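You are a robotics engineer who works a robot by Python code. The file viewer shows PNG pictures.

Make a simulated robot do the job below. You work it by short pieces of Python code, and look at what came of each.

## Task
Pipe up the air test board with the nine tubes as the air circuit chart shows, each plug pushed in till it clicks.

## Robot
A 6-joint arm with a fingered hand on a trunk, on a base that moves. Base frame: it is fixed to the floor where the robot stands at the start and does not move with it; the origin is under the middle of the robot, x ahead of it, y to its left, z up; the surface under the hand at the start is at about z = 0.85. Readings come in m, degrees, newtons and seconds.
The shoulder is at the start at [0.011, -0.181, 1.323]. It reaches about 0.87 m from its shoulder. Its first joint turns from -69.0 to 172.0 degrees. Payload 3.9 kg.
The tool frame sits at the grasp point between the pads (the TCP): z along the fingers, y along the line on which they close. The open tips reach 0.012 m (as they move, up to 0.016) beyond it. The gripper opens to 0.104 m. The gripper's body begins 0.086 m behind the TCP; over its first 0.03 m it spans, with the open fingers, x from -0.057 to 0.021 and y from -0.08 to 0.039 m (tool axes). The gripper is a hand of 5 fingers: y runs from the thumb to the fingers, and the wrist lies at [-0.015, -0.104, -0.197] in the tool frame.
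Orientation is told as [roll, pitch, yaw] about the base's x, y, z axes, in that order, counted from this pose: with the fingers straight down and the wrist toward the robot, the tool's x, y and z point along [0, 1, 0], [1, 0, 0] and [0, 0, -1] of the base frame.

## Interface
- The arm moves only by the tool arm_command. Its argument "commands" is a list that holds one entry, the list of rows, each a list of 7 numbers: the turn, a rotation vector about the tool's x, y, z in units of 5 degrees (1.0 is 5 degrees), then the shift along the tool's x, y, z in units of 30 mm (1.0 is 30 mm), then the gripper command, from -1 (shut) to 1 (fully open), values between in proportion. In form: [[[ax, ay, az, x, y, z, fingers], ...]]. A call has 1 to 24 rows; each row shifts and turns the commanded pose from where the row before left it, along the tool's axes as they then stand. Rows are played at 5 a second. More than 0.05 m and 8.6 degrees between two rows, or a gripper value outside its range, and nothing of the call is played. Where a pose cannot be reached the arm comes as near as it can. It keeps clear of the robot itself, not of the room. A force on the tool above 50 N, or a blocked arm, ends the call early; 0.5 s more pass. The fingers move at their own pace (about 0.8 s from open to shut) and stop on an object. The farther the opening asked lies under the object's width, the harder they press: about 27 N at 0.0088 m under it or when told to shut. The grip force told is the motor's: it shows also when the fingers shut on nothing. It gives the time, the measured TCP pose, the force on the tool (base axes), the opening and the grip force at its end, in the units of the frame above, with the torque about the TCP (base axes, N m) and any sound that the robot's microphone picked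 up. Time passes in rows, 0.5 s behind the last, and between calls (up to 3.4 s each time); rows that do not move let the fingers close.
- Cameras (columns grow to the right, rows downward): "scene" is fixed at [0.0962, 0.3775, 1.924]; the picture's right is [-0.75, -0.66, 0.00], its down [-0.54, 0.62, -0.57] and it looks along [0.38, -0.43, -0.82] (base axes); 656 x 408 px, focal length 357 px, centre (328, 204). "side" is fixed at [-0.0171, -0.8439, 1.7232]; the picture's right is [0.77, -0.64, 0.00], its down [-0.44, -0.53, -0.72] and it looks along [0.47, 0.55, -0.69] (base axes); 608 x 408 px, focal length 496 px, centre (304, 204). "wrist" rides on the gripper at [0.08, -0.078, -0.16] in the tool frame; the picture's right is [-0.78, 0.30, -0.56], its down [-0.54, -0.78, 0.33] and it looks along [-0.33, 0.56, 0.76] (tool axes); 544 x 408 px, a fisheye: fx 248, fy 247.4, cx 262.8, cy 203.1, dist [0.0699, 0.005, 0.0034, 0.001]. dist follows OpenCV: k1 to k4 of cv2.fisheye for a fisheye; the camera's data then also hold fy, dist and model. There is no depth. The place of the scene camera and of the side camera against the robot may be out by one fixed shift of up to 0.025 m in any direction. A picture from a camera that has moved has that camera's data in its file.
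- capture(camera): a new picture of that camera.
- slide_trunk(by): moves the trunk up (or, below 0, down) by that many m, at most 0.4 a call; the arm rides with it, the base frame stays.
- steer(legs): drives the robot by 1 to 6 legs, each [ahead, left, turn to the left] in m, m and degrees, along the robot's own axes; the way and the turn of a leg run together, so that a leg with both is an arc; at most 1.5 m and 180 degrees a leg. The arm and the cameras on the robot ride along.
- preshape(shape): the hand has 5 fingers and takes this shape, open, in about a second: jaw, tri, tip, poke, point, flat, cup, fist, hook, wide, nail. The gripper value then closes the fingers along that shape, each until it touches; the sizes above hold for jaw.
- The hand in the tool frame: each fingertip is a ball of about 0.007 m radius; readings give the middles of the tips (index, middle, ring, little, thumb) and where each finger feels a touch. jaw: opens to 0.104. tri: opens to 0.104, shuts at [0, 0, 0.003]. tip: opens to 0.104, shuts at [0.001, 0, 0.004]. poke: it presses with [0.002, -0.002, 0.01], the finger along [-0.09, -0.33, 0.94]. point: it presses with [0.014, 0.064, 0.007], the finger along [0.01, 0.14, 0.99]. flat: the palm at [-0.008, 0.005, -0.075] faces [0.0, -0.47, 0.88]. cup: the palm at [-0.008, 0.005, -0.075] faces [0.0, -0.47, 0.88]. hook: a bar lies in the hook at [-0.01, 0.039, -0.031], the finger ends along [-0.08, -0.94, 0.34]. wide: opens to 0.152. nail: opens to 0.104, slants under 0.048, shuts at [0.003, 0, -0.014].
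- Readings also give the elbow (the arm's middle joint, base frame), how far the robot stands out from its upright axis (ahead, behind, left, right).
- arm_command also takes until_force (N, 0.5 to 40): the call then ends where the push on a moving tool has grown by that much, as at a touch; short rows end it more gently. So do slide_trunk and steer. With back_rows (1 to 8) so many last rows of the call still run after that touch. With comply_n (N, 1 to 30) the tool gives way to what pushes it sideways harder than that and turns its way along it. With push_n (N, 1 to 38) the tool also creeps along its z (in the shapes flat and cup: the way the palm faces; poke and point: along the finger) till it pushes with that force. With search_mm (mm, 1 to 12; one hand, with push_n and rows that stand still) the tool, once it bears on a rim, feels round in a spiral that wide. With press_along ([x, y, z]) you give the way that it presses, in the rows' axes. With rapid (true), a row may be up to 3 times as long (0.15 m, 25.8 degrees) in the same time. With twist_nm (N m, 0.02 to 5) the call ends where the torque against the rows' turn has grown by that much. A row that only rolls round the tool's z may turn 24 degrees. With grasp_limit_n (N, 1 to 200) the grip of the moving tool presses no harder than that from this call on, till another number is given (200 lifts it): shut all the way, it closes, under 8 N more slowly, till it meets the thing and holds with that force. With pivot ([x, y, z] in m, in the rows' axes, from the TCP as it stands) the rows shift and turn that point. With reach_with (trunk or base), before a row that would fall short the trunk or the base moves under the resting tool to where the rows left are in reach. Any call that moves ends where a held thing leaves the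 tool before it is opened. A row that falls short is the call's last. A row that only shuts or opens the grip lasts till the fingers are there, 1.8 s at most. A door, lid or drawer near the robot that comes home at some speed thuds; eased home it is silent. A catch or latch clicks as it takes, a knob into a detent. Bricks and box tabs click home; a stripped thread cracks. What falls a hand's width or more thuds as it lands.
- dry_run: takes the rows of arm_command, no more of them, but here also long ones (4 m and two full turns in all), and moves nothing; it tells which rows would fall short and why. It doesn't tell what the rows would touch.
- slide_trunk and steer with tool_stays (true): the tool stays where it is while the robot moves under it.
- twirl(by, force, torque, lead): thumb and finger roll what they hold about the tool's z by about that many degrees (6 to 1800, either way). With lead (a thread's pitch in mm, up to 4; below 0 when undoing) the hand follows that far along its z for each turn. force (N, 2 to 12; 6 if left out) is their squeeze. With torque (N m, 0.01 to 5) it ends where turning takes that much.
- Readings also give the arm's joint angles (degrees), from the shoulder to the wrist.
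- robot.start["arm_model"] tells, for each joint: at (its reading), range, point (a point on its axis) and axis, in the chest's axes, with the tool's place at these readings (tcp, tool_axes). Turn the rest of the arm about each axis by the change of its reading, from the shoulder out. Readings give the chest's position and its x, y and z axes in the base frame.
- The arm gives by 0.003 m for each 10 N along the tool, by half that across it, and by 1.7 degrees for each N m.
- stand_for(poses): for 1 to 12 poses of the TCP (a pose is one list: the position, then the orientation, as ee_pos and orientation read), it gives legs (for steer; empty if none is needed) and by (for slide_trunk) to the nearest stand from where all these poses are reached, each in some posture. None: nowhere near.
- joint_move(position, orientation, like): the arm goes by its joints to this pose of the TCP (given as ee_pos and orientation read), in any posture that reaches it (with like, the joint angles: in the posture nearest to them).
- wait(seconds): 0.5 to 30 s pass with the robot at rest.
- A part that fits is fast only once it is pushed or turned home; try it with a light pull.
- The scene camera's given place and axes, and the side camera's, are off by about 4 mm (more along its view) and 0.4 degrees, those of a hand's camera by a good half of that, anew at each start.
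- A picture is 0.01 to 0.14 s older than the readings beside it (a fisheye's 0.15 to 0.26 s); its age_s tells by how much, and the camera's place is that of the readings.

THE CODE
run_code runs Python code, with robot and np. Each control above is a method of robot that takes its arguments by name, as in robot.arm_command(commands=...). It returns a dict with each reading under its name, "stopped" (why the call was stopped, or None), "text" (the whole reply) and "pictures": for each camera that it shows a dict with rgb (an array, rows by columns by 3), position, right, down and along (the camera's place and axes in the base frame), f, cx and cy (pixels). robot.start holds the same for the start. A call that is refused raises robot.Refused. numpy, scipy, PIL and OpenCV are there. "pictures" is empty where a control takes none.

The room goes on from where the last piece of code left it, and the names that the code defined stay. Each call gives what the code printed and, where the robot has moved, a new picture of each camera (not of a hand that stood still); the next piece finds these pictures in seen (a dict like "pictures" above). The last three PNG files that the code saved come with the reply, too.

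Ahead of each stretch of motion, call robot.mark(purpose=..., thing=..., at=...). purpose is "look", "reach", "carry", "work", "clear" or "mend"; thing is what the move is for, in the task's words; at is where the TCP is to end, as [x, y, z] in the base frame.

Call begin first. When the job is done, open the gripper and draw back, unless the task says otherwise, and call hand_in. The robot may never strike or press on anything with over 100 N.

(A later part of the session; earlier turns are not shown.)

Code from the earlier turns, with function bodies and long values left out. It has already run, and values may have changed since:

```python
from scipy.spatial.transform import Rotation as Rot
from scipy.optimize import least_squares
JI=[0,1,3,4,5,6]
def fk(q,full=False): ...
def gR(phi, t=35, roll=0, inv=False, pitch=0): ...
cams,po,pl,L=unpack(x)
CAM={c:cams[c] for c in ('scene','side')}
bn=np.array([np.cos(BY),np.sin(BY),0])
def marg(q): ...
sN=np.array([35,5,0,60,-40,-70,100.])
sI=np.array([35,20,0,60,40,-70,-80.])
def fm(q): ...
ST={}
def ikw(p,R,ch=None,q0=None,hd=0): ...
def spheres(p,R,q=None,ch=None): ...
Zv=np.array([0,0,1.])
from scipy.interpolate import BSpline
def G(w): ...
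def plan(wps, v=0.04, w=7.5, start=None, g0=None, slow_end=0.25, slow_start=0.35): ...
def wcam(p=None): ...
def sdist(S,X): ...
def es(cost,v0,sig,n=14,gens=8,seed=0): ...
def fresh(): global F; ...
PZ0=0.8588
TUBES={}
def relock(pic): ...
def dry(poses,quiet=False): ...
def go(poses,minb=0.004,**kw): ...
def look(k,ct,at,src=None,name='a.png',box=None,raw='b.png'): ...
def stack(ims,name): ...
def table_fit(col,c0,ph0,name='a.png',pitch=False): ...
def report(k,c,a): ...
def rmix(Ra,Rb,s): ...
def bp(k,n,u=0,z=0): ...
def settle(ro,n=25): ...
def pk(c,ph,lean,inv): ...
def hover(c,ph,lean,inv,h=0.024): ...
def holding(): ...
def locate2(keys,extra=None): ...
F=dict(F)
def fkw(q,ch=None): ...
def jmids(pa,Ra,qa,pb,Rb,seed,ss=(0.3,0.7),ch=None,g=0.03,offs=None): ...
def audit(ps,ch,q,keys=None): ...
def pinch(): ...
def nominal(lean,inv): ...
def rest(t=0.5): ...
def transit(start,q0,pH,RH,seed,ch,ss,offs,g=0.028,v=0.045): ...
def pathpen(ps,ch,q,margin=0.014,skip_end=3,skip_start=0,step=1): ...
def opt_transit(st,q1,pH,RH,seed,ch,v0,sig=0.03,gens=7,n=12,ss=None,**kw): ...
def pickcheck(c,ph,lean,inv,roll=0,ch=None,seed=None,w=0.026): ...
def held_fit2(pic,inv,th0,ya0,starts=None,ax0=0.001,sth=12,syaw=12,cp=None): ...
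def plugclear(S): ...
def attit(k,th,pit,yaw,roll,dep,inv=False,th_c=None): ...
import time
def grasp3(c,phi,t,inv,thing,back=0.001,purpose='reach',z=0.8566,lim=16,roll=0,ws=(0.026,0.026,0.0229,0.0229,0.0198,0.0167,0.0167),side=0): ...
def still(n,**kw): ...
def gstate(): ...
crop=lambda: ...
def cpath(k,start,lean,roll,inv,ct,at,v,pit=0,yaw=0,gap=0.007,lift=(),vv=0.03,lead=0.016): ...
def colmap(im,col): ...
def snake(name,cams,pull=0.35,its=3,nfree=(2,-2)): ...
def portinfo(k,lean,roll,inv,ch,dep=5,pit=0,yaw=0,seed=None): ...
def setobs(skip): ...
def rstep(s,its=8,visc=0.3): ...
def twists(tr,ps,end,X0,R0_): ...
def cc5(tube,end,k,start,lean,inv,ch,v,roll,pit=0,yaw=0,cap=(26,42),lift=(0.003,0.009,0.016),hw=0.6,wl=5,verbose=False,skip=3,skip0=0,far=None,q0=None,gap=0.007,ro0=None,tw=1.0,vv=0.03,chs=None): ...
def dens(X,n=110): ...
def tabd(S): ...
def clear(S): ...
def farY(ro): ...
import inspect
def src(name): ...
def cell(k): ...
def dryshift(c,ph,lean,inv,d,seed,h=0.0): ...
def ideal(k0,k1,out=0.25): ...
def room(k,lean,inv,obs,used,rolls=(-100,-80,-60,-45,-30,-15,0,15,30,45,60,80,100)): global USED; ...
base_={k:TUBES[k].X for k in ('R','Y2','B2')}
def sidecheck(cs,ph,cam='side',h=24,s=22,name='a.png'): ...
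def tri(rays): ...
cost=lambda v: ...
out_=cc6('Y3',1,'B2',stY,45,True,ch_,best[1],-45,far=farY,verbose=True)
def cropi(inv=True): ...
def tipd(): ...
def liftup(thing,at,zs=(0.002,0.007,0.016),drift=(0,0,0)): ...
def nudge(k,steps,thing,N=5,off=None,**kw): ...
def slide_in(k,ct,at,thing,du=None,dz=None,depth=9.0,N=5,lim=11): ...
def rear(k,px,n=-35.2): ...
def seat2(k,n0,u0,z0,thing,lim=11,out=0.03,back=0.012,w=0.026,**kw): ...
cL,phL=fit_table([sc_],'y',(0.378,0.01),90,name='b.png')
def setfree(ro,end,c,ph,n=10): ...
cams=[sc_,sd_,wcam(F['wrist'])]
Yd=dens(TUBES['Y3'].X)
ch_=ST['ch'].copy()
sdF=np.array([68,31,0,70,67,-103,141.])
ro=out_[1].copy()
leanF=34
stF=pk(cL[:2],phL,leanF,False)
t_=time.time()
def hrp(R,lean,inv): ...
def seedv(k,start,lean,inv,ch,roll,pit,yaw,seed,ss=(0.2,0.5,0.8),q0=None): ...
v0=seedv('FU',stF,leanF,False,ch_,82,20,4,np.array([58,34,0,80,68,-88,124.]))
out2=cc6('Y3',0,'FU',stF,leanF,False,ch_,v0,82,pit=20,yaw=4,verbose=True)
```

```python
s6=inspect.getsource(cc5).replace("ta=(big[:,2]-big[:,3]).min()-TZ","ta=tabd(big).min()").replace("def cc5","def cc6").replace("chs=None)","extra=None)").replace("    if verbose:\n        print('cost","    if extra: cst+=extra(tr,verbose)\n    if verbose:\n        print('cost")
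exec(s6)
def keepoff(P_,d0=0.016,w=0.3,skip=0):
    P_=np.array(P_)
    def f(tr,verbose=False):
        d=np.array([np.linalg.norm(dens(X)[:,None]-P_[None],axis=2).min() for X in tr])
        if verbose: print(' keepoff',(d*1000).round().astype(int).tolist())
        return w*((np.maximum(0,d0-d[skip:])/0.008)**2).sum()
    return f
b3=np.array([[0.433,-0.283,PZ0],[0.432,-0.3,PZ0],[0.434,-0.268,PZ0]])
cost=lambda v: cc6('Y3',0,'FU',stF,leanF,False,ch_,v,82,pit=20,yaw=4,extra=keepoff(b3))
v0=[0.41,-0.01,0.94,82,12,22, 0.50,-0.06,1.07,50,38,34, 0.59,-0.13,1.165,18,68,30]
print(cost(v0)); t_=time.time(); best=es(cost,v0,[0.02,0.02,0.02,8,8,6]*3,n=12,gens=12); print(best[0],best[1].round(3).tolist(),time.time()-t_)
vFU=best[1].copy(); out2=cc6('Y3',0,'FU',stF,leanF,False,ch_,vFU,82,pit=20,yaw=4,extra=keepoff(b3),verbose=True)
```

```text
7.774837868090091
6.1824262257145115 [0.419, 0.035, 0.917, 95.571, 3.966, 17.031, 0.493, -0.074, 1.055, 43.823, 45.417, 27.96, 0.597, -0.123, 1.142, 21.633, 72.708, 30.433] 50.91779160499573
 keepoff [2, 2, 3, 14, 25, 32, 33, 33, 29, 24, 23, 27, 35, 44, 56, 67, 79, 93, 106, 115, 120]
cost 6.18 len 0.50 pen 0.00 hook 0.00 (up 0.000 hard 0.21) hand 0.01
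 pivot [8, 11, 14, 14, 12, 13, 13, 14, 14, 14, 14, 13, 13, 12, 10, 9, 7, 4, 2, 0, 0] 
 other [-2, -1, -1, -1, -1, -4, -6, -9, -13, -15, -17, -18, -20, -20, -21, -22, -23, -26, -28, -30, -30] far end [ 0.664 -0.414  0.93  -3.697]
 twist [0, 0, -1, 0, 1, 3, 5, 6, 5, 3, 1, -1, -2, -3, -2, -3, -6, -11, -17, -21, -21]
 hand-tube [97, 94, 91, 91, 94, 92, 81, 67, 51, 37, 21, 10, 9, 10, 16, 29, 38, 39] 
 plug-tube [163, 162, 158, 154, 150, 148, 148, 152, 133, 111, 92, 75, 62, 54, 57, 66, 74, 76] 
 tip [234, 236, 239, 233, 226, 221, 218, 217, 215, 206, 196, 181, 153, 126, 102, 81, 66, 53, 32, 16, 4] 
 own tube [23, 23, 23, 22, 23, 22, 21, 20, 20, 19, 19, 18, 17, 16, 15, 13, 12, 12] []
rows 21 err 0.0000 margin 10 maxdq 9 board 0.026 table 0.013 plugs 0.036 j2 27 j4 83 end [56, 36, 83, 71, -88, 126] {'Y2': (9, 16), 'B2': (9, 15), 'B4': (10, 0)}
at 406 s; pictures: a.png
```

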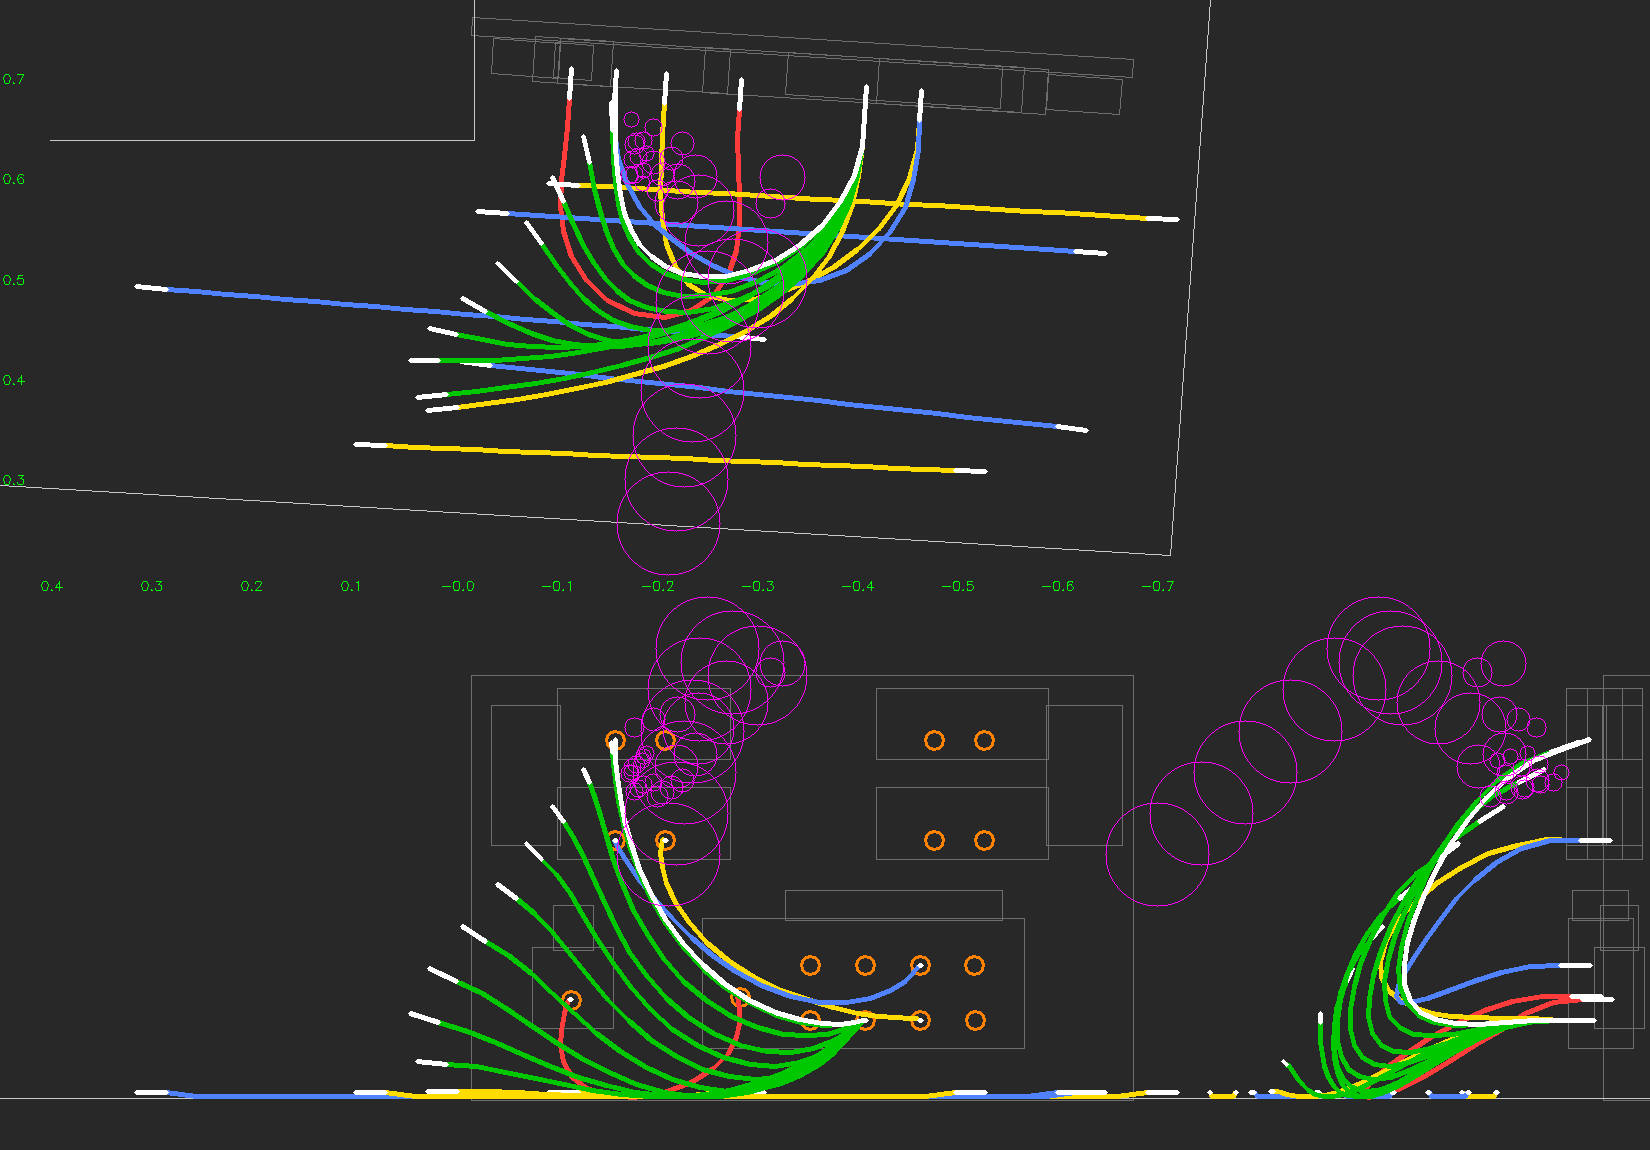

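```python
for v in ([0.405,0.025,0.93,92,5,22, 0.465,-0.065,1.085,52,45,34, 0.575,-0.125,1.17,22,72,31],[0.40,0.02,0.94,90,6,26, 0.45,-0.07,1.11,55,45,38, 0.565,-0.13,1.185,24,72,30]):
    out2=cc6('Y3',0,'FU',stF,leanF,False,ch_,v,82,pit=20,yaw=4,extra=keepoff(b3,skip=3),verbose=True)
```

```text
keepoff [2, 2, 3, 10, 20, 29, 36, 34, 31, 29, 32, 38, 46, 55, 63, 72, 81, 91, 100, 110, 116, 120]
cost 3.93 len 0.51 pen 0.00 hook 0.00 (up 0.000 hard 0.21) hand 0.00
 pivot [8, 11, 14, 14, 12, 12, 12, 11, 11, 11, 11, 10, 10, 9, 8, 7, 6, 4, 2, 1, 0, 0] 
 other [-2, -1, -1, -2, -3, -6, -10, -11, -13, -15, -16, -18, -19, -21, -21, -22, -24, -25, -27, -29, -30, -30] far end [ 0.664 -0.414  0.93  -3.697]
 twist [0, 0, -1, -1, -1, 0, 0, 0, 0, -1, -2, -4, -6, -8, -9, -11, -13, -15, -18, -21, -21, -21]
 hand-tube [100, 100, 101, 104, 110, 107, 97, 86, 75, 65, 56, 46, 38, 34, 32, 34, 38, 40, 39] 
 plug-tube [164, 166, 167, 168, 169, 172, 177, 176, 158, 140, 124, 108, 95, 85, 77, 74, 74, 76, 76] 
 tip [234, 236, 239, 239, 238, 238, 240, 242, 244, 237, 231, 211, 188, 165, 142, 121, 103, 84, 59, 35, 16, 4] 
 own tube [23, 23, 22, 22, 21, 21, 20, 20, 19, 18, 18, 17, 17, 16, 15, 14, 13, 12, 12] []
rows 22 err 0.0000 margin 10 maxdq 8 board 0.026 table 0.013 plugs 0.043 j2 27 j4 83 end [56, 36, 83, 71, -88, 126] {'B4': (10, 0)}
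 keepoff [2, 2, 3, 9, 19, 27, 34, 33, 33, 33, 38, 45, 54, 63, 71, 79, 87, 95, 103, 111, 117, 120]
cost 4.10 len 0.52 pen 0.00 hook 0.00 (up 0.000 hard 0.21) hand 0.00
 pivot [8, 11, 14, 14, 12, 12, 10, 9, 9, 9, 9, 9, 9, 8, 8, 7, 6, 4, 2, 1, 0, 0] 
 other [-2, -1, -1, -2, -5, -7, -10, -12, -13, -15, -16, -18, -19, -21, -22, -23, -24, -26, -28, -29, -30, -30] far end [ 0.664 -0.414  0.93  -3.697]
 twist [0, 0, -1, -1, -1, -2, -2, -2, -3, -4, -6, -8, -10, -12, -14, -15, -17, -19, -20, -22, -22, -21]
 hand-tube [101, 102, 104, 110, 118, 114, 104, 94, 84, 77, 67, 59, 51, 47, 44, 43, 42, 41, 39] 
 plug-tube [164, 166, 170, 173, 178, 184, 192, 181, 167, 153, 138, 124, 109, 99, 89, 83, 78, 76, 76] 
 tip [234, 236, 239, 240, 243, 245, 249, 254, 256, 252, 244, 223, 202, 181, 159, 137, 118, 93, 65, 37, 16, 4] 
 own tube [23, 22, 22, 21, 20, 20, 20, 19, 19, 18, 18, 17, 17, 16, 15, 14, 13, 12, 12] []
rows 22 err 0.0000 margin 10 maxdq 9 board 0.026 table 0.013 plugs 0.043 j2 27 j4 83 end [56, 36, 83, 71, -88, 126] {'B4': (10, 0)}
at 406 s; pictures: a.png
```

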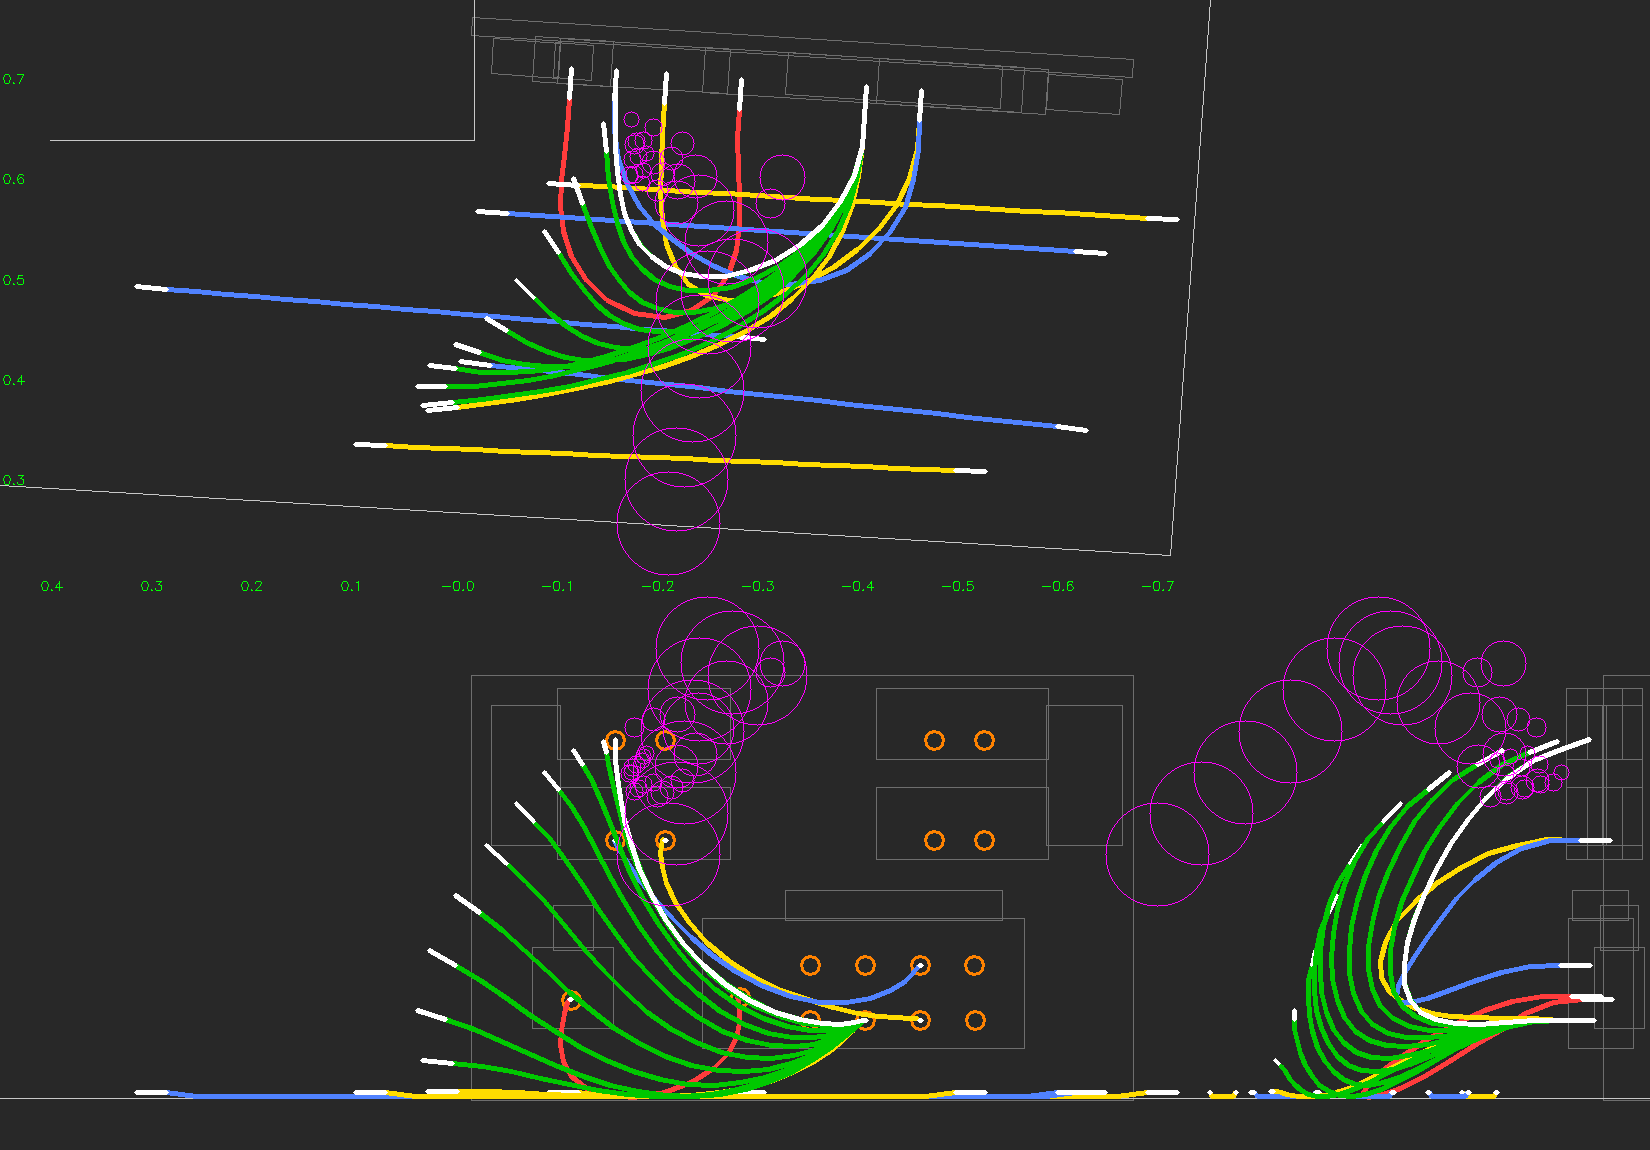

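```python
vFU=np.array([0.40,0.02,0.94,90,6,26, 0.45,-0.08,1.115,54,45,38, 0.565,-0.135,1.187,22,72,30])
TUBES['Y3'].X=snake('Y3',[cams[1],cams[0],cams[2]],pull=0.3); Xmod=TUBES['Y3'].X.copy()
pH,RH=hover(cL,phL,leanF,False); stT=(ST['p'].copy(),ST['R'].copy())
vT,ssT=opt_transit(stT,ST['q'],pH,RH,np.array([-11,26,0,132,48,-68,24.]),ST['ch'],[0.0,0,0.08,0,0,0.05],sig=0.025,gens=9,margin=0.025,skip_start=1)
psT=transit(stT,ST['q'],pH,RH,np.array([-11,26,0,132,48,-68,24.]),ST['ch'],ssT,np.reshape(vT,(-1,3)),g=0.026); print(dry(psT))
def listpath(ps,ch=None,q=None,keys=None,step=2):
    q=ST['q'].copy() if q is None else q.copy(); keys=keys or [k for k in TUBES if len(TUBES[k].fix)>=2]
    for i,(p,R,g) in enumerate(ps):
        q,e=ikw(p,R,ch,q)
        if i%step==0 or i==len(ps)-1: S=spheres(p,R,q,ch); print(i,p.round(3),fm(q),{k:int(d*1000) for k in keys for d in [sdist(S,TUBES[k].X)] if d<0.04})
listpath(psT)
```

```text
Y3 max shift 29 mm
cost 15.07 [0.057, -0.137, 0.115, -0.046, -0.003, 0.039]
rows 19 err 0.0000 margin 7 maxdq 14 board 0.034 table 0.036 plugs 0.039 j2 30 j4 61 end [-11, 30, 135, 49, -70, 29] {'Y2': (1, 10), 'B2': (-7, 9)}
[[0.626, -0.397, 0.964], [0.605, -0.39, 0.996], [0.525, -0.28, 0.971], [0.434, -0.136, 0.929], [0.384, -0.032, 0.912]]
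every row is in reach
True
0 [ 0.626 -0.397  0.964] [48, 35, 64, 37, -80, -128] {'Y3': 32}
2 [ 0.622 -0.404  0.986] [52, 37, 61, 40, -82, -115] {}
4 [ 0.605 -0.39   0.996] [50, 39, 67, 44, -85, -96] {}
6 [ 0.573 -0.349  0.992] [40, 43, 82, 52, -86, -72] {}
8 [ 0.525 -0.28   0.971] [23, 49, 102, 60, -80, -44] {'Y2': 5, 'B2': -2}
10 [ 0.478 -0.207  0.948] [9, 54, 117, 61, -70, -19] {'Y2': 1, 'B2': 11}
12 [ 0.434 -0.136  0.929] [-1, 53, 128, 56, -66, 3] {}
14 [ 0.404 -0.079  0.92 ] [-6, 47, 134, 53, -68, 18] {}
16 [ 0.384 -0.032  0.912] [-8, 38, 137, 51, -70, 29] {}
18 [ 0.374 -0.01   0.885] [-11, 30, 135, 49, -70, 29] {'Y3': 27}
at 406 s; pictures: scene, wrist, side
```

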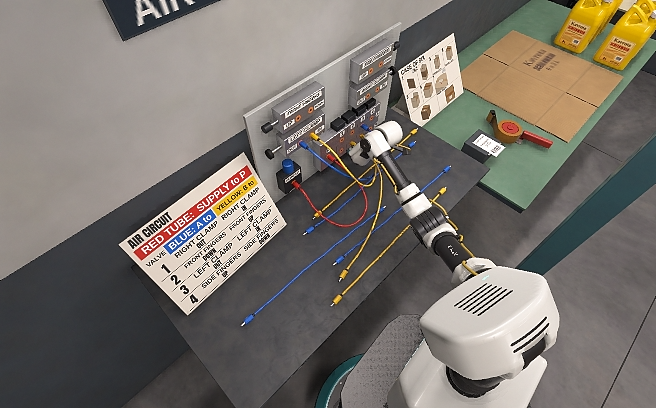

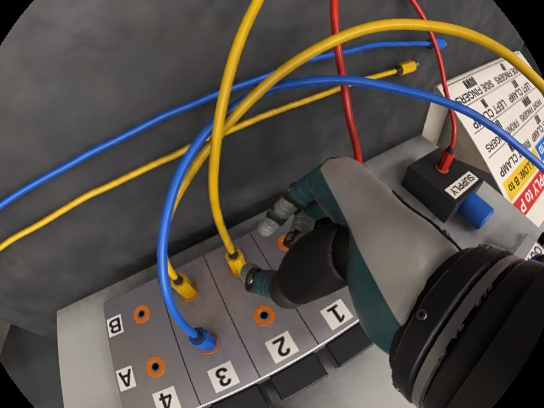

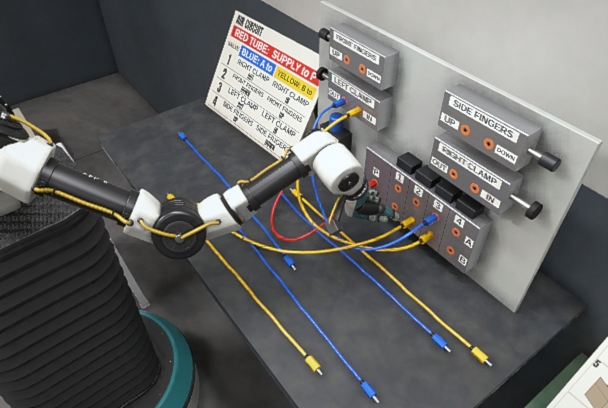

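```python
def transit2(start,q0,pH,RH,seed,ch,ss,P_,g=0.026,v=0.045,up=0.03):
    m=jmids(start[0],start[1],q0,pH+Zv*up,RH,seed,ss=ss,ch=ch,g=g)
    return plan([(np.array(p,float),R,gg) for p,(_,R,gg) in zip(np.reshape(P_,(-1,3)),m)]+[(pH+Zv*up,RH,G(g)),(pH,RH,G(g))],start=start,g0=G(g),v=v,w=8,slow_start=0.5)
def opt2(st,q1,pH,RH,seed,ch,ss,v0,sig=0.02,gens=8,n=12,**kw):
    mk=lambda v:transit2(st,q1,pH,RH,seed,ch,ss,v)
    def cost(v):
        ps=mk(v); P_=np.array([st[0]]+[p for p,_,_ in ps]); return pathpen(ps,ch,q1,**kw)+6*np.linalg.norm(np.diff(P_,axis=0),axis=1).sum()+0.03*len(ps)
    b=es(cost,v0,[sig]*len(v0),n=n,gens=gens); print('cost %.2f'%b[0],b[1].round(3).tolist()); ps=mk(b[1]); audit(ps,ch,q1); listpath(ps,ch,q1); return b[1],ps
sdL=np.array([-11,26,0,132,48,-68,24.])
vT,psT=opt2(stT,ST['q'],pH,RH,sdL,ST['ch'],(0.12,0.45,0.8),[0.59,-0.385,1.02, 0.45,-0.33,1.04, 0.39,-0.13,0.97],margin=0.028,skip_start=1); print(dry(psT))
```

```text
cost 14.73 [0.594, -0.423, 1.003, 0.487, -0.358, 1.022, 0.453, -0.157, 0.974]
rows 19 err 0.0000 margin 7 maxdq 12 board 0.055 table 0.036 plugs 0.047 j2 30 j4 69 end [-11, 30, 135, 49, -70, 29] {'Y2': (-5, 10)}
0 [ 0.613 -0.4    0.97 ] [45, 37, 69, 39, -81, -126] {'Y3': 32}
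2 [ 0.578 -0.406  1.   ] [41, 45, 78, 49, -85, -106] {}
4 [ 0.539 -0.39   1.013] [32, 54, 89, 60, -82, -83] {}
6 [ 0.506 -0.357  1.015] [20, 66, 100, 72, -73, -59] {}
8 [ 0.482 -0.309  1.009] [7, 78, 109, 80, -59, -36] {'Y2': 21, 'B2': 28}
10 [ 0.468 -0.248  0.996] [1, 81, 116, 81, -51, -14] {'Y2': -5, 'B2': 28}
12 [ 0.453 -0.181  0.978] [-1, 74, 123, 74, -53, 6] {'Y2': 8, 'B2': 33}
14 [ 0.426 -0.109  0.955] [-4, 62, 130, 64, -58, 23] {}
16 [ 0.388 -0.037  0.922] [-8, 42, 136, 54, -67, 32] {}
18 [ 0.374 -0.01   0.885] [-11, 30, 135, 49, -70, 29] {'Y3': 27}
every row is in reach
True
at 406 s; pictures: scene, wrist, side
```

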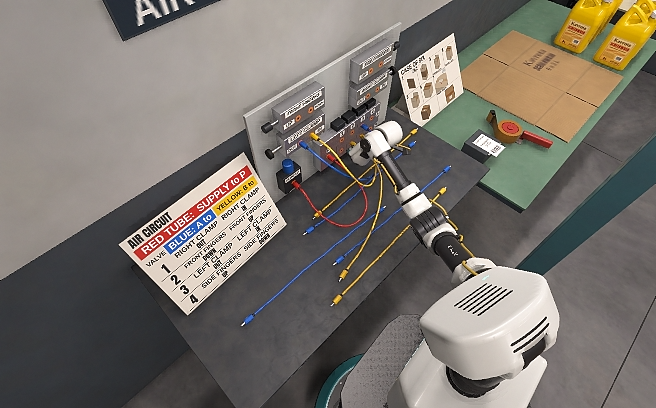

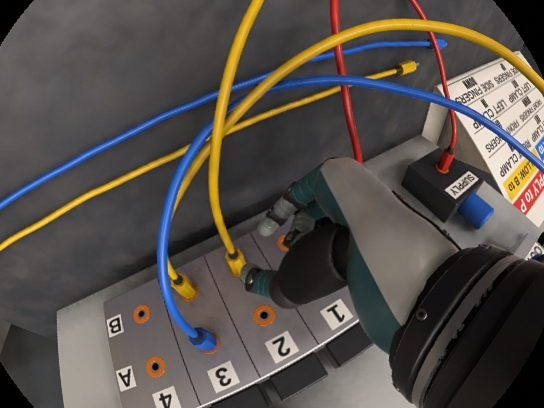

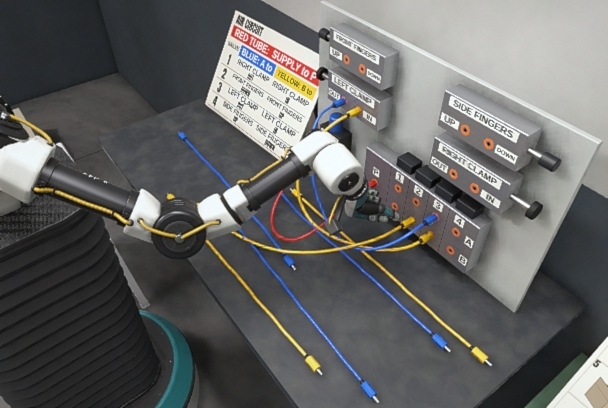

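```python
for ss_,v in (((0.04,0.25,0.68),[0.59,-0.385,1.02, 0.44,-0.34,1.03, 0.395,-0.14,0.965]),((0.03,0.18,0.6),[0.59,-0.385,1.02, 0.44,-0.34,1.03, 0.39,-0.15,0.965])):
    psT=transit2(stT,ST['q'],pH,RH,sdL,ST['ch'],ss_,v); audit(psT,ST['ch'],ST['q']); listpath(psT); print(dry(psT))
```

```text
rows 20 err 0.0760 margin 5 maxdq 20 board 0.062 table 0.036 plugs 0.063 j2 30 j4 75 end [-11, 30, 135, 49, -70, 29] {}
0 [ 0.608 -0.387  0.979] [42, 38, 75, 39, -84, -126] {}
2 [ 0.537 -0.369  1.022] [27, 54, 99, 55, -84, -97] {}
4 [ 0.468 -0.337  1.024] [8, 74, 116, 70, -67, -66] {'Y2': 35}
6 [ 0.435 -0.291  1.013] [5, 74, 125, 71, -67, -46] {'Y2': 34}
8 [ 0.418 -0.241  0.998] [3, 71, 131, 70, -67, -28] {}
10 [ 0.406 -0.189  0.981] [1, 66, 135, 66, -67, -12] {}
12 [ 0.396 -0.139  0.964] [-5, 64, 138, 62, -63, 5] {}
14 [ 0.387 -0.092  0.947] [-17, 73, 139, 52, -47, 31] {}
16 [ 0.38  -0.05   0.929] [-10, 48, 139, 53, -66, 29] {}
18 [ 0.374 -0.015  0.902] [-10, 33, 137, 50, -70, 31] {}
19 [ 0.374 -0.01   0.885] [-11, 30, 135, 49, -70, 29] {'Y3': 27}
would fall short: row 5, 6, 7, 8, 9, 10, 11, 12, 13, 14, 19, 20 (row 5: the arm can't take that pose from this posture; short by 0.025 m and 5.0 degrees; another posture of the arm reaches the last pose; with reach_with the robot looks for a place from which the rows are in reach)
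False
rows 21 err 0.0866 margin 4 maxdq 25 board 0.062 table 0.036 plugs 0.062 j2 30 j4 75 end [-11, 30, 135, 49, -70, 29] {}
0 [ 0.609 -0.387  0.979] [42, 37, 75, 39, -84, -126] {}
2 [ 0.538 -0.369  1.022] [27, 53, 99, 54, -85, -101] {}
4 [ 0.464 -0.334  1.023] [6, 75, 118, 69, -67, -70] {'Y2': 34}
6 [ 0.429 -0.285  1.011] [3, 74, 128, 69, -67, -50] {}
8 [ 0.412 -0.235  0.994] [1, 71, 134, 67, -67, -32] {}
10 [ 0.401 -0.186  0.977] [-2, 67, 138, 63, -67, -16] {}
12 [ 0.391 -0.14   0.961] [-5, 62, 140, 58, -67, 0] {}
14 [ 0.384 -0.099  0.947] [-19, 77, 140, 49, -46, 29] {}
16 [ 0.38  -0.063  0.934] [-9, 51, 140, 52, -66, 25] {}
18 [ 0.376 -0.027  0.914] [-9, 38, 138, 51, -70, 30] {}
20 [ 0.374 -0.01   0.885] [-11, 30, 135, 49, -70, 29] {'Y3': 27}
would fall short: row 5, 6, 7, 8, 9, 10, 11, 12, 13 (row 5: the arm can't take that pose from this posture; short by 0.031 m and 6.0 degrees; another posture of the arm reaches the last pose; with reach_with the robot looks for a place from which the rows are in reach)
False
at 406 s; pictures: scene, wrist, side
```

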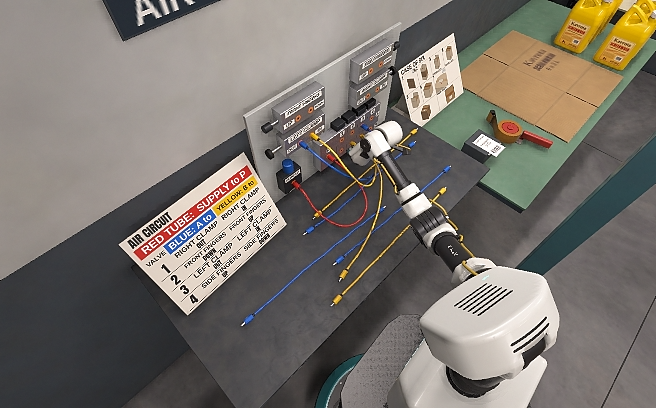

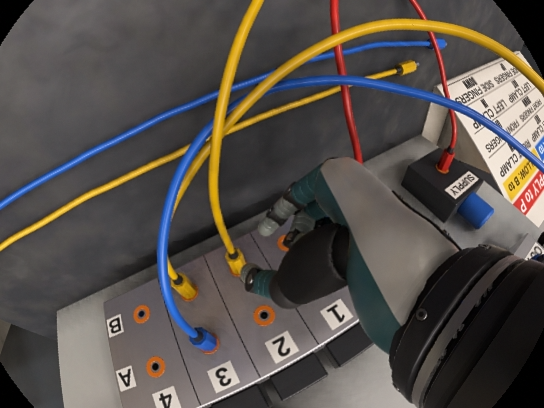

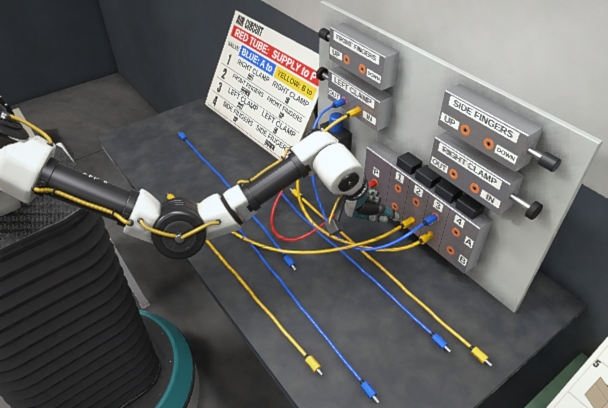

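```python
def manip(q):
    p,R,Ps,As=fk(q,True); J=np.r_[np.cross(As,p-Ps).T/0.3,As.T]; return np.linalg.svd(J,compute_uv=False)[-1]
def jcurve(Q,n):
    Q=np.array(Q); k=min(3,len(Q)-1); t=np.r_[np.zeros(k),np.linspace(0,1,len(Q)-k+1),np.ones(k)]; return BSpline(t,Q,k)(np.linspace(0,1,n))
def retime(PR,g,v=0.045,w=8,slow_start=0.5,slow_end=0.25):
    P_=np.array([p for p,_ in PR]); Rs=Rot.from_matrix(np.array([R for _,R in PR]))
    ds=np.maximum(np.linalg.norm(np.diff(P_,axis=0),axis=1)/v,np.degrees((Rs[:-1].inv()*Rs[1:]).magnitude())/w)+1e-7
    S=np.r_[0,np.cumsum(ds)]; sp=np.minimum(1,np.minimum(np.sqrt(slow_start**2+S*0.9),np.sqrt(slow_end**2+(S[-1]-S)*0.6)))
    T=np.r_[0,np.cumsum(ds/((sp[1:]+sp[:-1])/2))]; N=int(np.ceil(T[-1])); out=[]
    for tt in np.linspace(0,T[-1],N+1)[1:]:
        x=np.interp(tt,T,np.arange(len(T))); i=min(int(x),len(T)-2); f=x-i; out.append((P_[i]*(1-f)+P_[i+1]*f,rmix(PR[i][1],PR[i+1][1],f),g))
    return out
def jplan(start,q0,pH,RH,seed,ch,init=None,m=3,up=0.035,updir=None,margin=0.028,g=0.026,n=26,its=25,skip=(0.04,0.93),lead=None):
    qa=ikw(start[0],start[1],ch,q0)[0]; qe,e=ikw(pH,RH,ch,seed); qu,e2=ikw(pH+(Zv if updir is None else updir)*up,RH,ch,qe); assert max(e,e2)<2e-3,(e,e2)
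    pre=[qa]+([ikw(start[0]+lead,start[1],ch,qa)[0]] if lead is not None else [])
    Q0=np.array([pre[-1]+(qu-pre[-1])*s for s in np.linspace(0,1,m+2)[1:-1]])
    if init is not None:
        for i,p in enumerate(np.reshape(init,(-1,3))):
            f=lambda x:np.r_[(fkw(put(Q0[i],x),ch)[0]-p)*300,(x-Q0[i][JI])/15]
            Q0[i]=put(Q0[i],least_squares(f,Q0[i][JI]).x)
    OB=np.concatenate([dens(t.X,60) for t in TUBES.values() if len(t.fix)>=2]); ss=np.linspace(0,1,n)
    def ctrl(x): return pre+[put(Q0[i],x[6*i:6*i+6]) for i in range(m)]+[qu,qe]
    def res(x):
        Q=jcurve(ctrl(x),n); o=[]; PR=[]
        for s,q in zip(ss,Q):
            p,R=fkw(q,ch); PR.append((p,R)); S=spheres(p,R,q,ch); b,t=clear(S); lim2=-3-9*np.clip((q[0]-10)/20,0,1)+6*np.clip((2-q[0])/12,0,1)
            d=(np.linalg.norm(S[:,None,:3]-OB[None],axis=2).min(1)-S[:,3]-0.003); wt=1.0 if skip[0]<=s<=skip[1] else 0.3
            o+=[max(0,0.02-b)/0.004,max(0,0.012-t)/0.004,max(0,0.014-plugclear(S))/0.004,max(0,40-q[3])/5,max(0,min(8,marg(qe),marg(qa))-marg(q))/2,max(0,min(lim2+4,qe[1],qa[1])-q[1])/2,max(0,0.13-manip(q))/0.02,wt*max(0,margin-d.min())/0.008]
        P_=np.array([p for p,_ in PR]); L=np.linalg.norm(np.diff(P_,axis=0),axis=1); A=np.array([np.arccos(np.clip((np.trace(a[1].T@b[1])-1)/2,-1,1)) for a,b in zip(PR[:-1],PR[1:])])
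        return np.r_[o,np.sqrt(6*L+1e-6),np.sqrt(0.5*A+1e-6),np.diff(Q,axis=0).ravel()/40,np.diff(P_,2,axis=0).ravel()/0.03]
    s=least_squares(res,Q0[:,JI].ravel(),x_scale=5.0,diff_step=None,max_nfev=its); Q=jcurve(ctrl(s.x),160)
    PR=[fkw(q,ch) for q in Q]; PR[0]=(start[0],start[1]); PR[-1]=(pH,RH); ps=retime(PR,G(g))
    print('cost %.2f len %.2f min manip %.3f'%(2*s.cost,np.linalg.norm(np.diff([p for p,_ in PR],axis=0),axis=1).sum(),min(manip(q) for q in Q[::4]))); audit(ps,ch,qa); listpath(ps,ch,qa); return ps
def put(q,x): q=np.array(q,float); q[JI]=x; return q
print([round(manip(np.array(q,float)),3) for q in ([8,74,0,116,70,-67,-66],[1,81,0,116,81,-51,-14],[45,34,0,67,35,-80,-132],[-11,30,0,135,49,-70,29],[55,32,0,35,33,-72,-141])])
t_=time.time(); psT=jplan(stT,ST['q'],pH,RH,sdL,ST['ch'],init=[0.58,-0.37,1.03, 0.45,-0.27,1.05, 0.40,-0.12,0.98]); print(dry(psT),time.time()-t_)
```

```text
[np.float64(0.075), np.float64(0.047), np.float64(0.283), np.float64(0.218), np.float64(0.107)]
cost 6.16 len 0.56 min manip 0.142
rows 20 err 0.0000 margin 8 maxdq 15 board 0.060 table 0.036 plugs 0.057 j2 30 j4 72 end [-11, 30, 135, 49, -70, 29] {}
0 [ 0.609 -0.382  0.966] [44, 37, 72, 39, -84, -125] {}
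2 [ 0.546 -0.353  1.015] [37, 43, 92, 47, -98, -100] {'Y2': 39, 'B2': 38}
4 [ 0.481 -0.307  1.05 ] [29, 49, 113, 50, -106, -72] {'Y2': 27}
6 [ 0.448 -0.25   1.037] [24, 51, 124, 55, -105, -48] {'Y2': 32}
8 [ 0.438 -0.205  1.009] [20, 50, 126, 59, -101, -31] {'Y2': 35}
10 [ 0.43  -0.162  0.981] [16, 48, 127, 61, -95, -17] {}
12 [ 0.42  -0.119  0.955] [11, 45, 129, 61, -90, -4] {}
14 [ 0.406 -0.077  0.934] [4, 42, 132, 59, -83, 9] {}
16 [ 0.391 -0.04   0.918] [-2, 38, 135, 55, -77, 22] {}
18 [ 0.377 -0.014  0.9  ] [-9, 32, 136, 50, -71, 30] {}
19 [ 0.374 -0.01   0.885] [-11, 30, 135, 49, -70, 29] {'Y3': 27}
every row is in reach
True 11.740552186965942
at 406 s; pictures: scene, wrist, side
```

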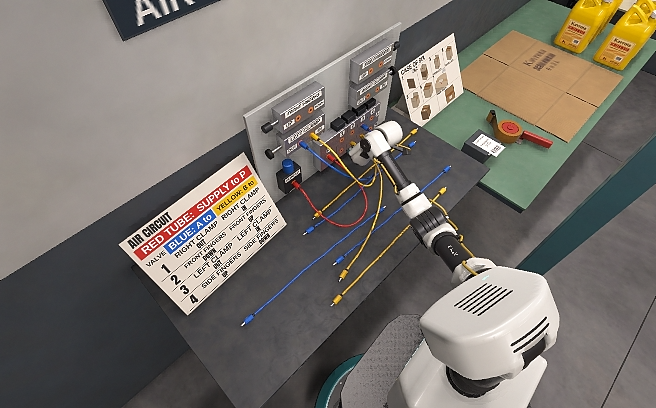

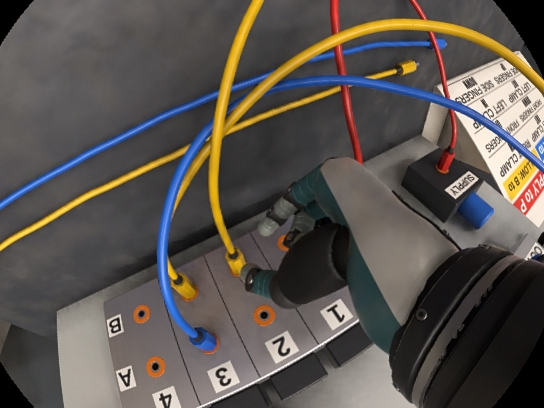

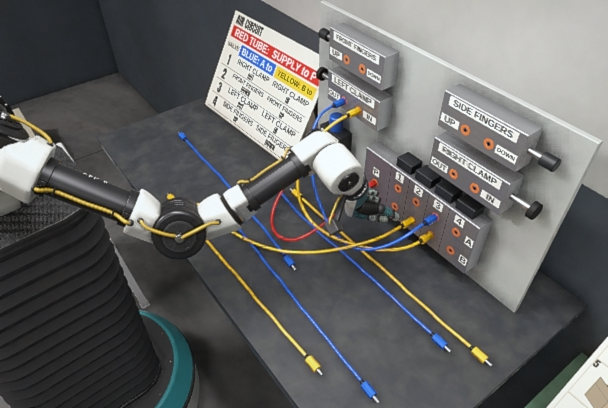

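```python
robot.mark(purpose='reach',thing='yellow tube plug for FRONT FINGERS UP',at=pH.tolist())
r=go(psT)
def atplug(col,c,ph,cam='side'):
    rest(); fresh(); relock(F['wrist']); wc=wcam(F['wrist']); cW,phW=table_fit(col,c,ph,name='b.png')
    X=tri([(wc['position'],cW,4),(CAM[cam]['position'],np.array([c[0],c[1],PZ0]),1)])
    sidecheck([np.array([cW[0],cW[1],PZ0]),np.array([c[0],c[1],PZ0])],phW,cam=cam,h=20,s=22); return cW,phW,X
if r: cW,phW,X_=atplug('y',cL,phL,'scene')
```

```text
rows 20 ikerr 0.0000 limit margin 8 maxdq 15 board 0.060 table 0.036 min j4 72 min|j6| 70 end [-11, 30, 135, 49, -70, 29]
t 410.8 p [0.3752, -0.0101, 0.8835] o [33.9, -0.3, 7.0] F [-0.7, -0.3, 0.1] w 0.0272 0.1 q [-10, 28, 135, 48, -72, 28] | joints allow a turn about the tool's z of: [30.0, -110.0] / stops so far: 1, the hardest at 84 N
   off goal mm [ 1.6 -0.5 -1.9] deg [-0.1 -0.3  0.1]
plug [ 0.3749 -0.0064  0.8588] heading 104.0 [1.6 0.8 7.2]
refined [ 0.3729 -0.0073  0.8588] heading 98.4 [-2.  -0.9 -5.6 -2.  -0.7  0. ] cost 0.17
tri [ 0.3731 -0.0072  0.8585] [0.1, 0.3]
at 411 s; pictures: scene, wrist, side, b.png, a.png
```

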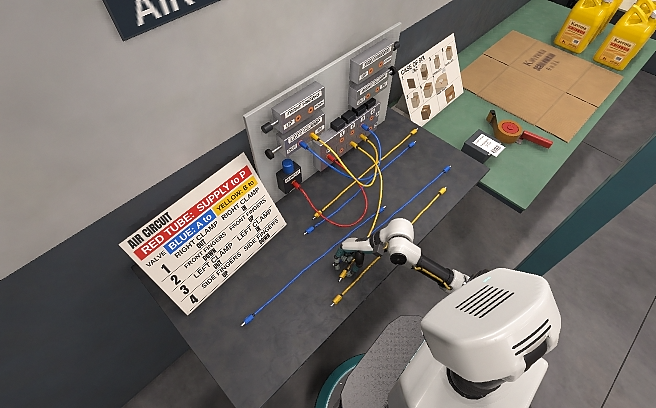

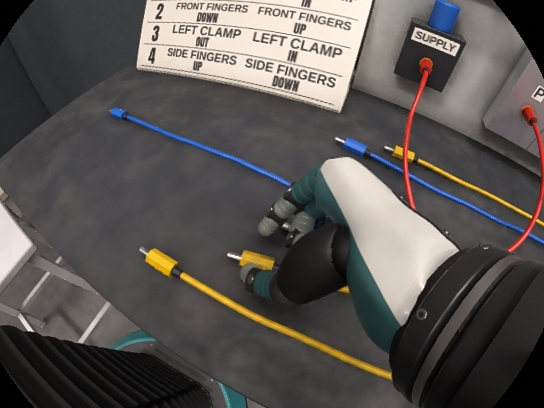

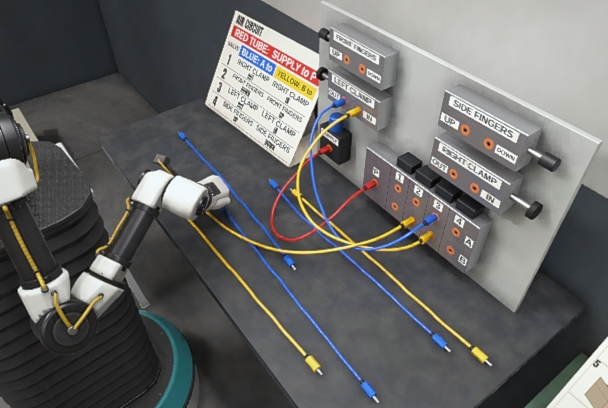

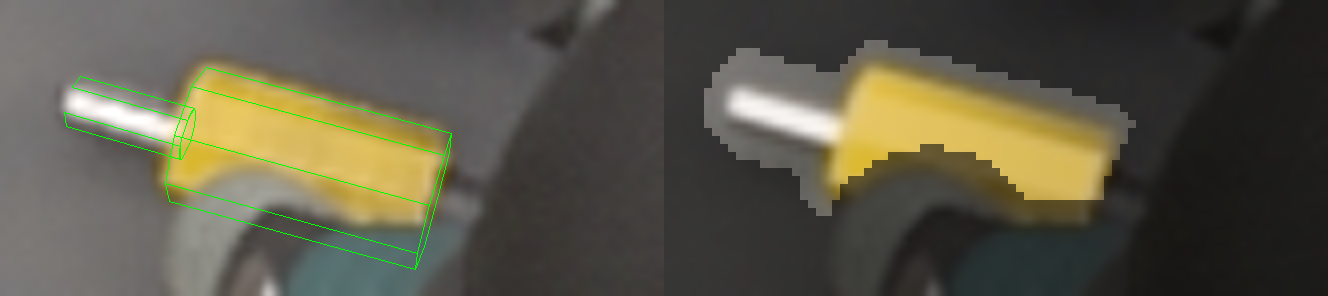

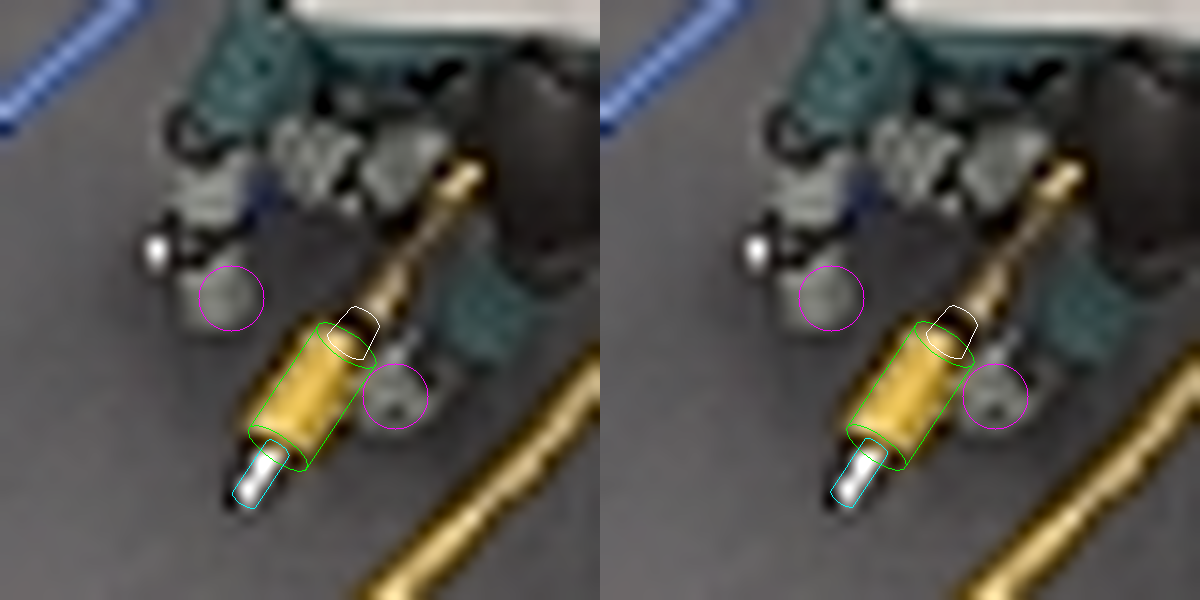

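```python
def pickup(c,ph,lean,inv,thing,at,z=0.8563,**kw):
    r=grasp3(c,ph,lean,inv,thing,z=z,**kw)
    if not r or r['stopped']: return False
    gstate(); Fz=r['wrist_force'][2]
    if not (23.5<tipd()<32 and Fz<11): print('grasp odd'); return False
    r=liftup(thing,at)
    return 24.0<tipd()<28 and not r['stopped']
cL=np.array([0.3730,-0.0072,PZ0]); phL=98.0; ct,at=nominal(leanF,False)
ok=pickup(cL,phL,leanF,False,'yellow tube plug to FRONT FINGERS UP',po['FU']-bn*0.035); print(ok)
if ok:
    ps=cpath('FU',(ST['p'],ST['R']),leanF,82,False,ct,at,vFU,20,4,gap=0.009)
    r=go(ps,grasp_limit_n=20); gstate()
    if r and holding():
        rest(); fresh(); gstate(); locate2(['FU','FD'])
        (ct,at),im=held_fit2(F['wrist'],False,leanF,0,cp=pinch()); stack([im],'b.png'); report('FU',ct,at); look('FU',ct,at,F)
```

```text
rows 7 ikerr 0.0000 limit margin 10 maxdq 2 board 0.211 table 0.010 min j4 131 min|j6| 69 end [-11, 27, 131, 49, -69, 23]
t 413.5 p [0.3742, -0.011, 0.8604] o [34.1, -0.2, 7.8] F [-0.1, -0.2, 6.5] w 0.0183 4.8 q [-11, 26, 131, 48, -70, 23] | mean force: [0.07, -0.08, 6.46] / touch: [[-0.0014, 0.0083, 0.0054], -, -, -, [-0.0003, -0.0114, 0.0049]] / joints allow a turn about the tool's z of: [30.0, -110.0] / stops so far: 1, the hardest at 84 N
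   off goal mm [ 1.2 -0.4  1.5] deg [ 0.1 -0.2 -0.2]
tips [0.0007, 0.0112, 0.0028] [0.002, -0.0138, 0.0013]
t 413.5 w 18.3 g 4.8 tips 25.0 [ 0.7 11.2  2.8] [  2.  -13.8   1.3] [[-0.0014, 0.0083, 0.0054], -, -, -, [-0.0003, -0.0114, 0.0049]]
t 415.0 p [0.3713, -0.0113, 0.8741] o [33.9, 0.1, 7.7] F [0.4, 0.1, -0.4] w 0.0138 4.2 q [-11, 28, 134, 49, -71, 26] | touch: [[0.0008, 0.0071, 0.0046], -, -, -, [0.0011, -0.0082, 0.0033]] / joints allow a turn about the tool's z of: [30.0, -110.0] / stops so far: 1, the hardest at 84 N
   off goal mm [-2.9 -0.3 -2.3] deg [-0.2  0.3 -0.1]
t 415.0 w 13.8 g 4.2 tips 25.0 [ 1.1 11.9  3.7] [  2.1 -13.1   2.1] [[0.0008, 0.0071, 0.0046], -, -, -, [0.0011, -0.0082, 0.0033]]
True
rows 20 ikerr 0.0000 limit margin 11 maxdq 9 board 0.028 table 0.031 min j4 83 min|j6| 39 end [56, 36, 83, 71, -88, 126]
t 420.3 p [0.6592, -0.163, 1.2015] o [103.2, 68.7, -21.7] F [-0.1, -0.7, -0.1] w 0.0111 8.8 q [56, 35, 84, 70, -89, 127] | touch: [[0.0012, 0.0067, 0.0042], -, -, -, [0.0007, -0.0066, 0.003]] / joints allow a turn about the tool's z of: [50.0, -90.0] / stops so far: 1, the hardest at 84 N
   off goal mm [2.  4.1 2.1] deg [0.1 0.1 0.2]
t 420.3 w 11.1 g 8.8 tips 24.8 [ 1.1 11.9  3.7] [  0.6 -12.9   3.5] [[0.0012, 0.0067, 0.0042], -, -, -, [0.0007, -0.0066, 0.003]]
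t 421.0 w 11.1 g 8.9 tips 24.8 [ 1.1 11.9  3.7] [  0.6 -12.9   3.5] [[0.0013, 0.0073, 0.0035], -, -, -, [0.0007, -0.0066, 0.0029]]
hand [ 0.659  -0.1627  1.2019] shift [-0.2  0.7  0.2] ['FU', 'FD']
held [ 0.9  0.2  3.5 38.3 -2.7  3.2] cost 0.536 [(1.0, 34.3, -4.6), (1.02, 35.4, -4.2), (1.02, 40.4, -1.9), (1.03, 42.9, -0.1)]
tip (n,u,z) mm [-7.1  6.8  2.5] pitch 21.9 yaw 9.1
at 421 s; pictures: scene, wrist, side, b.png, a.png
```

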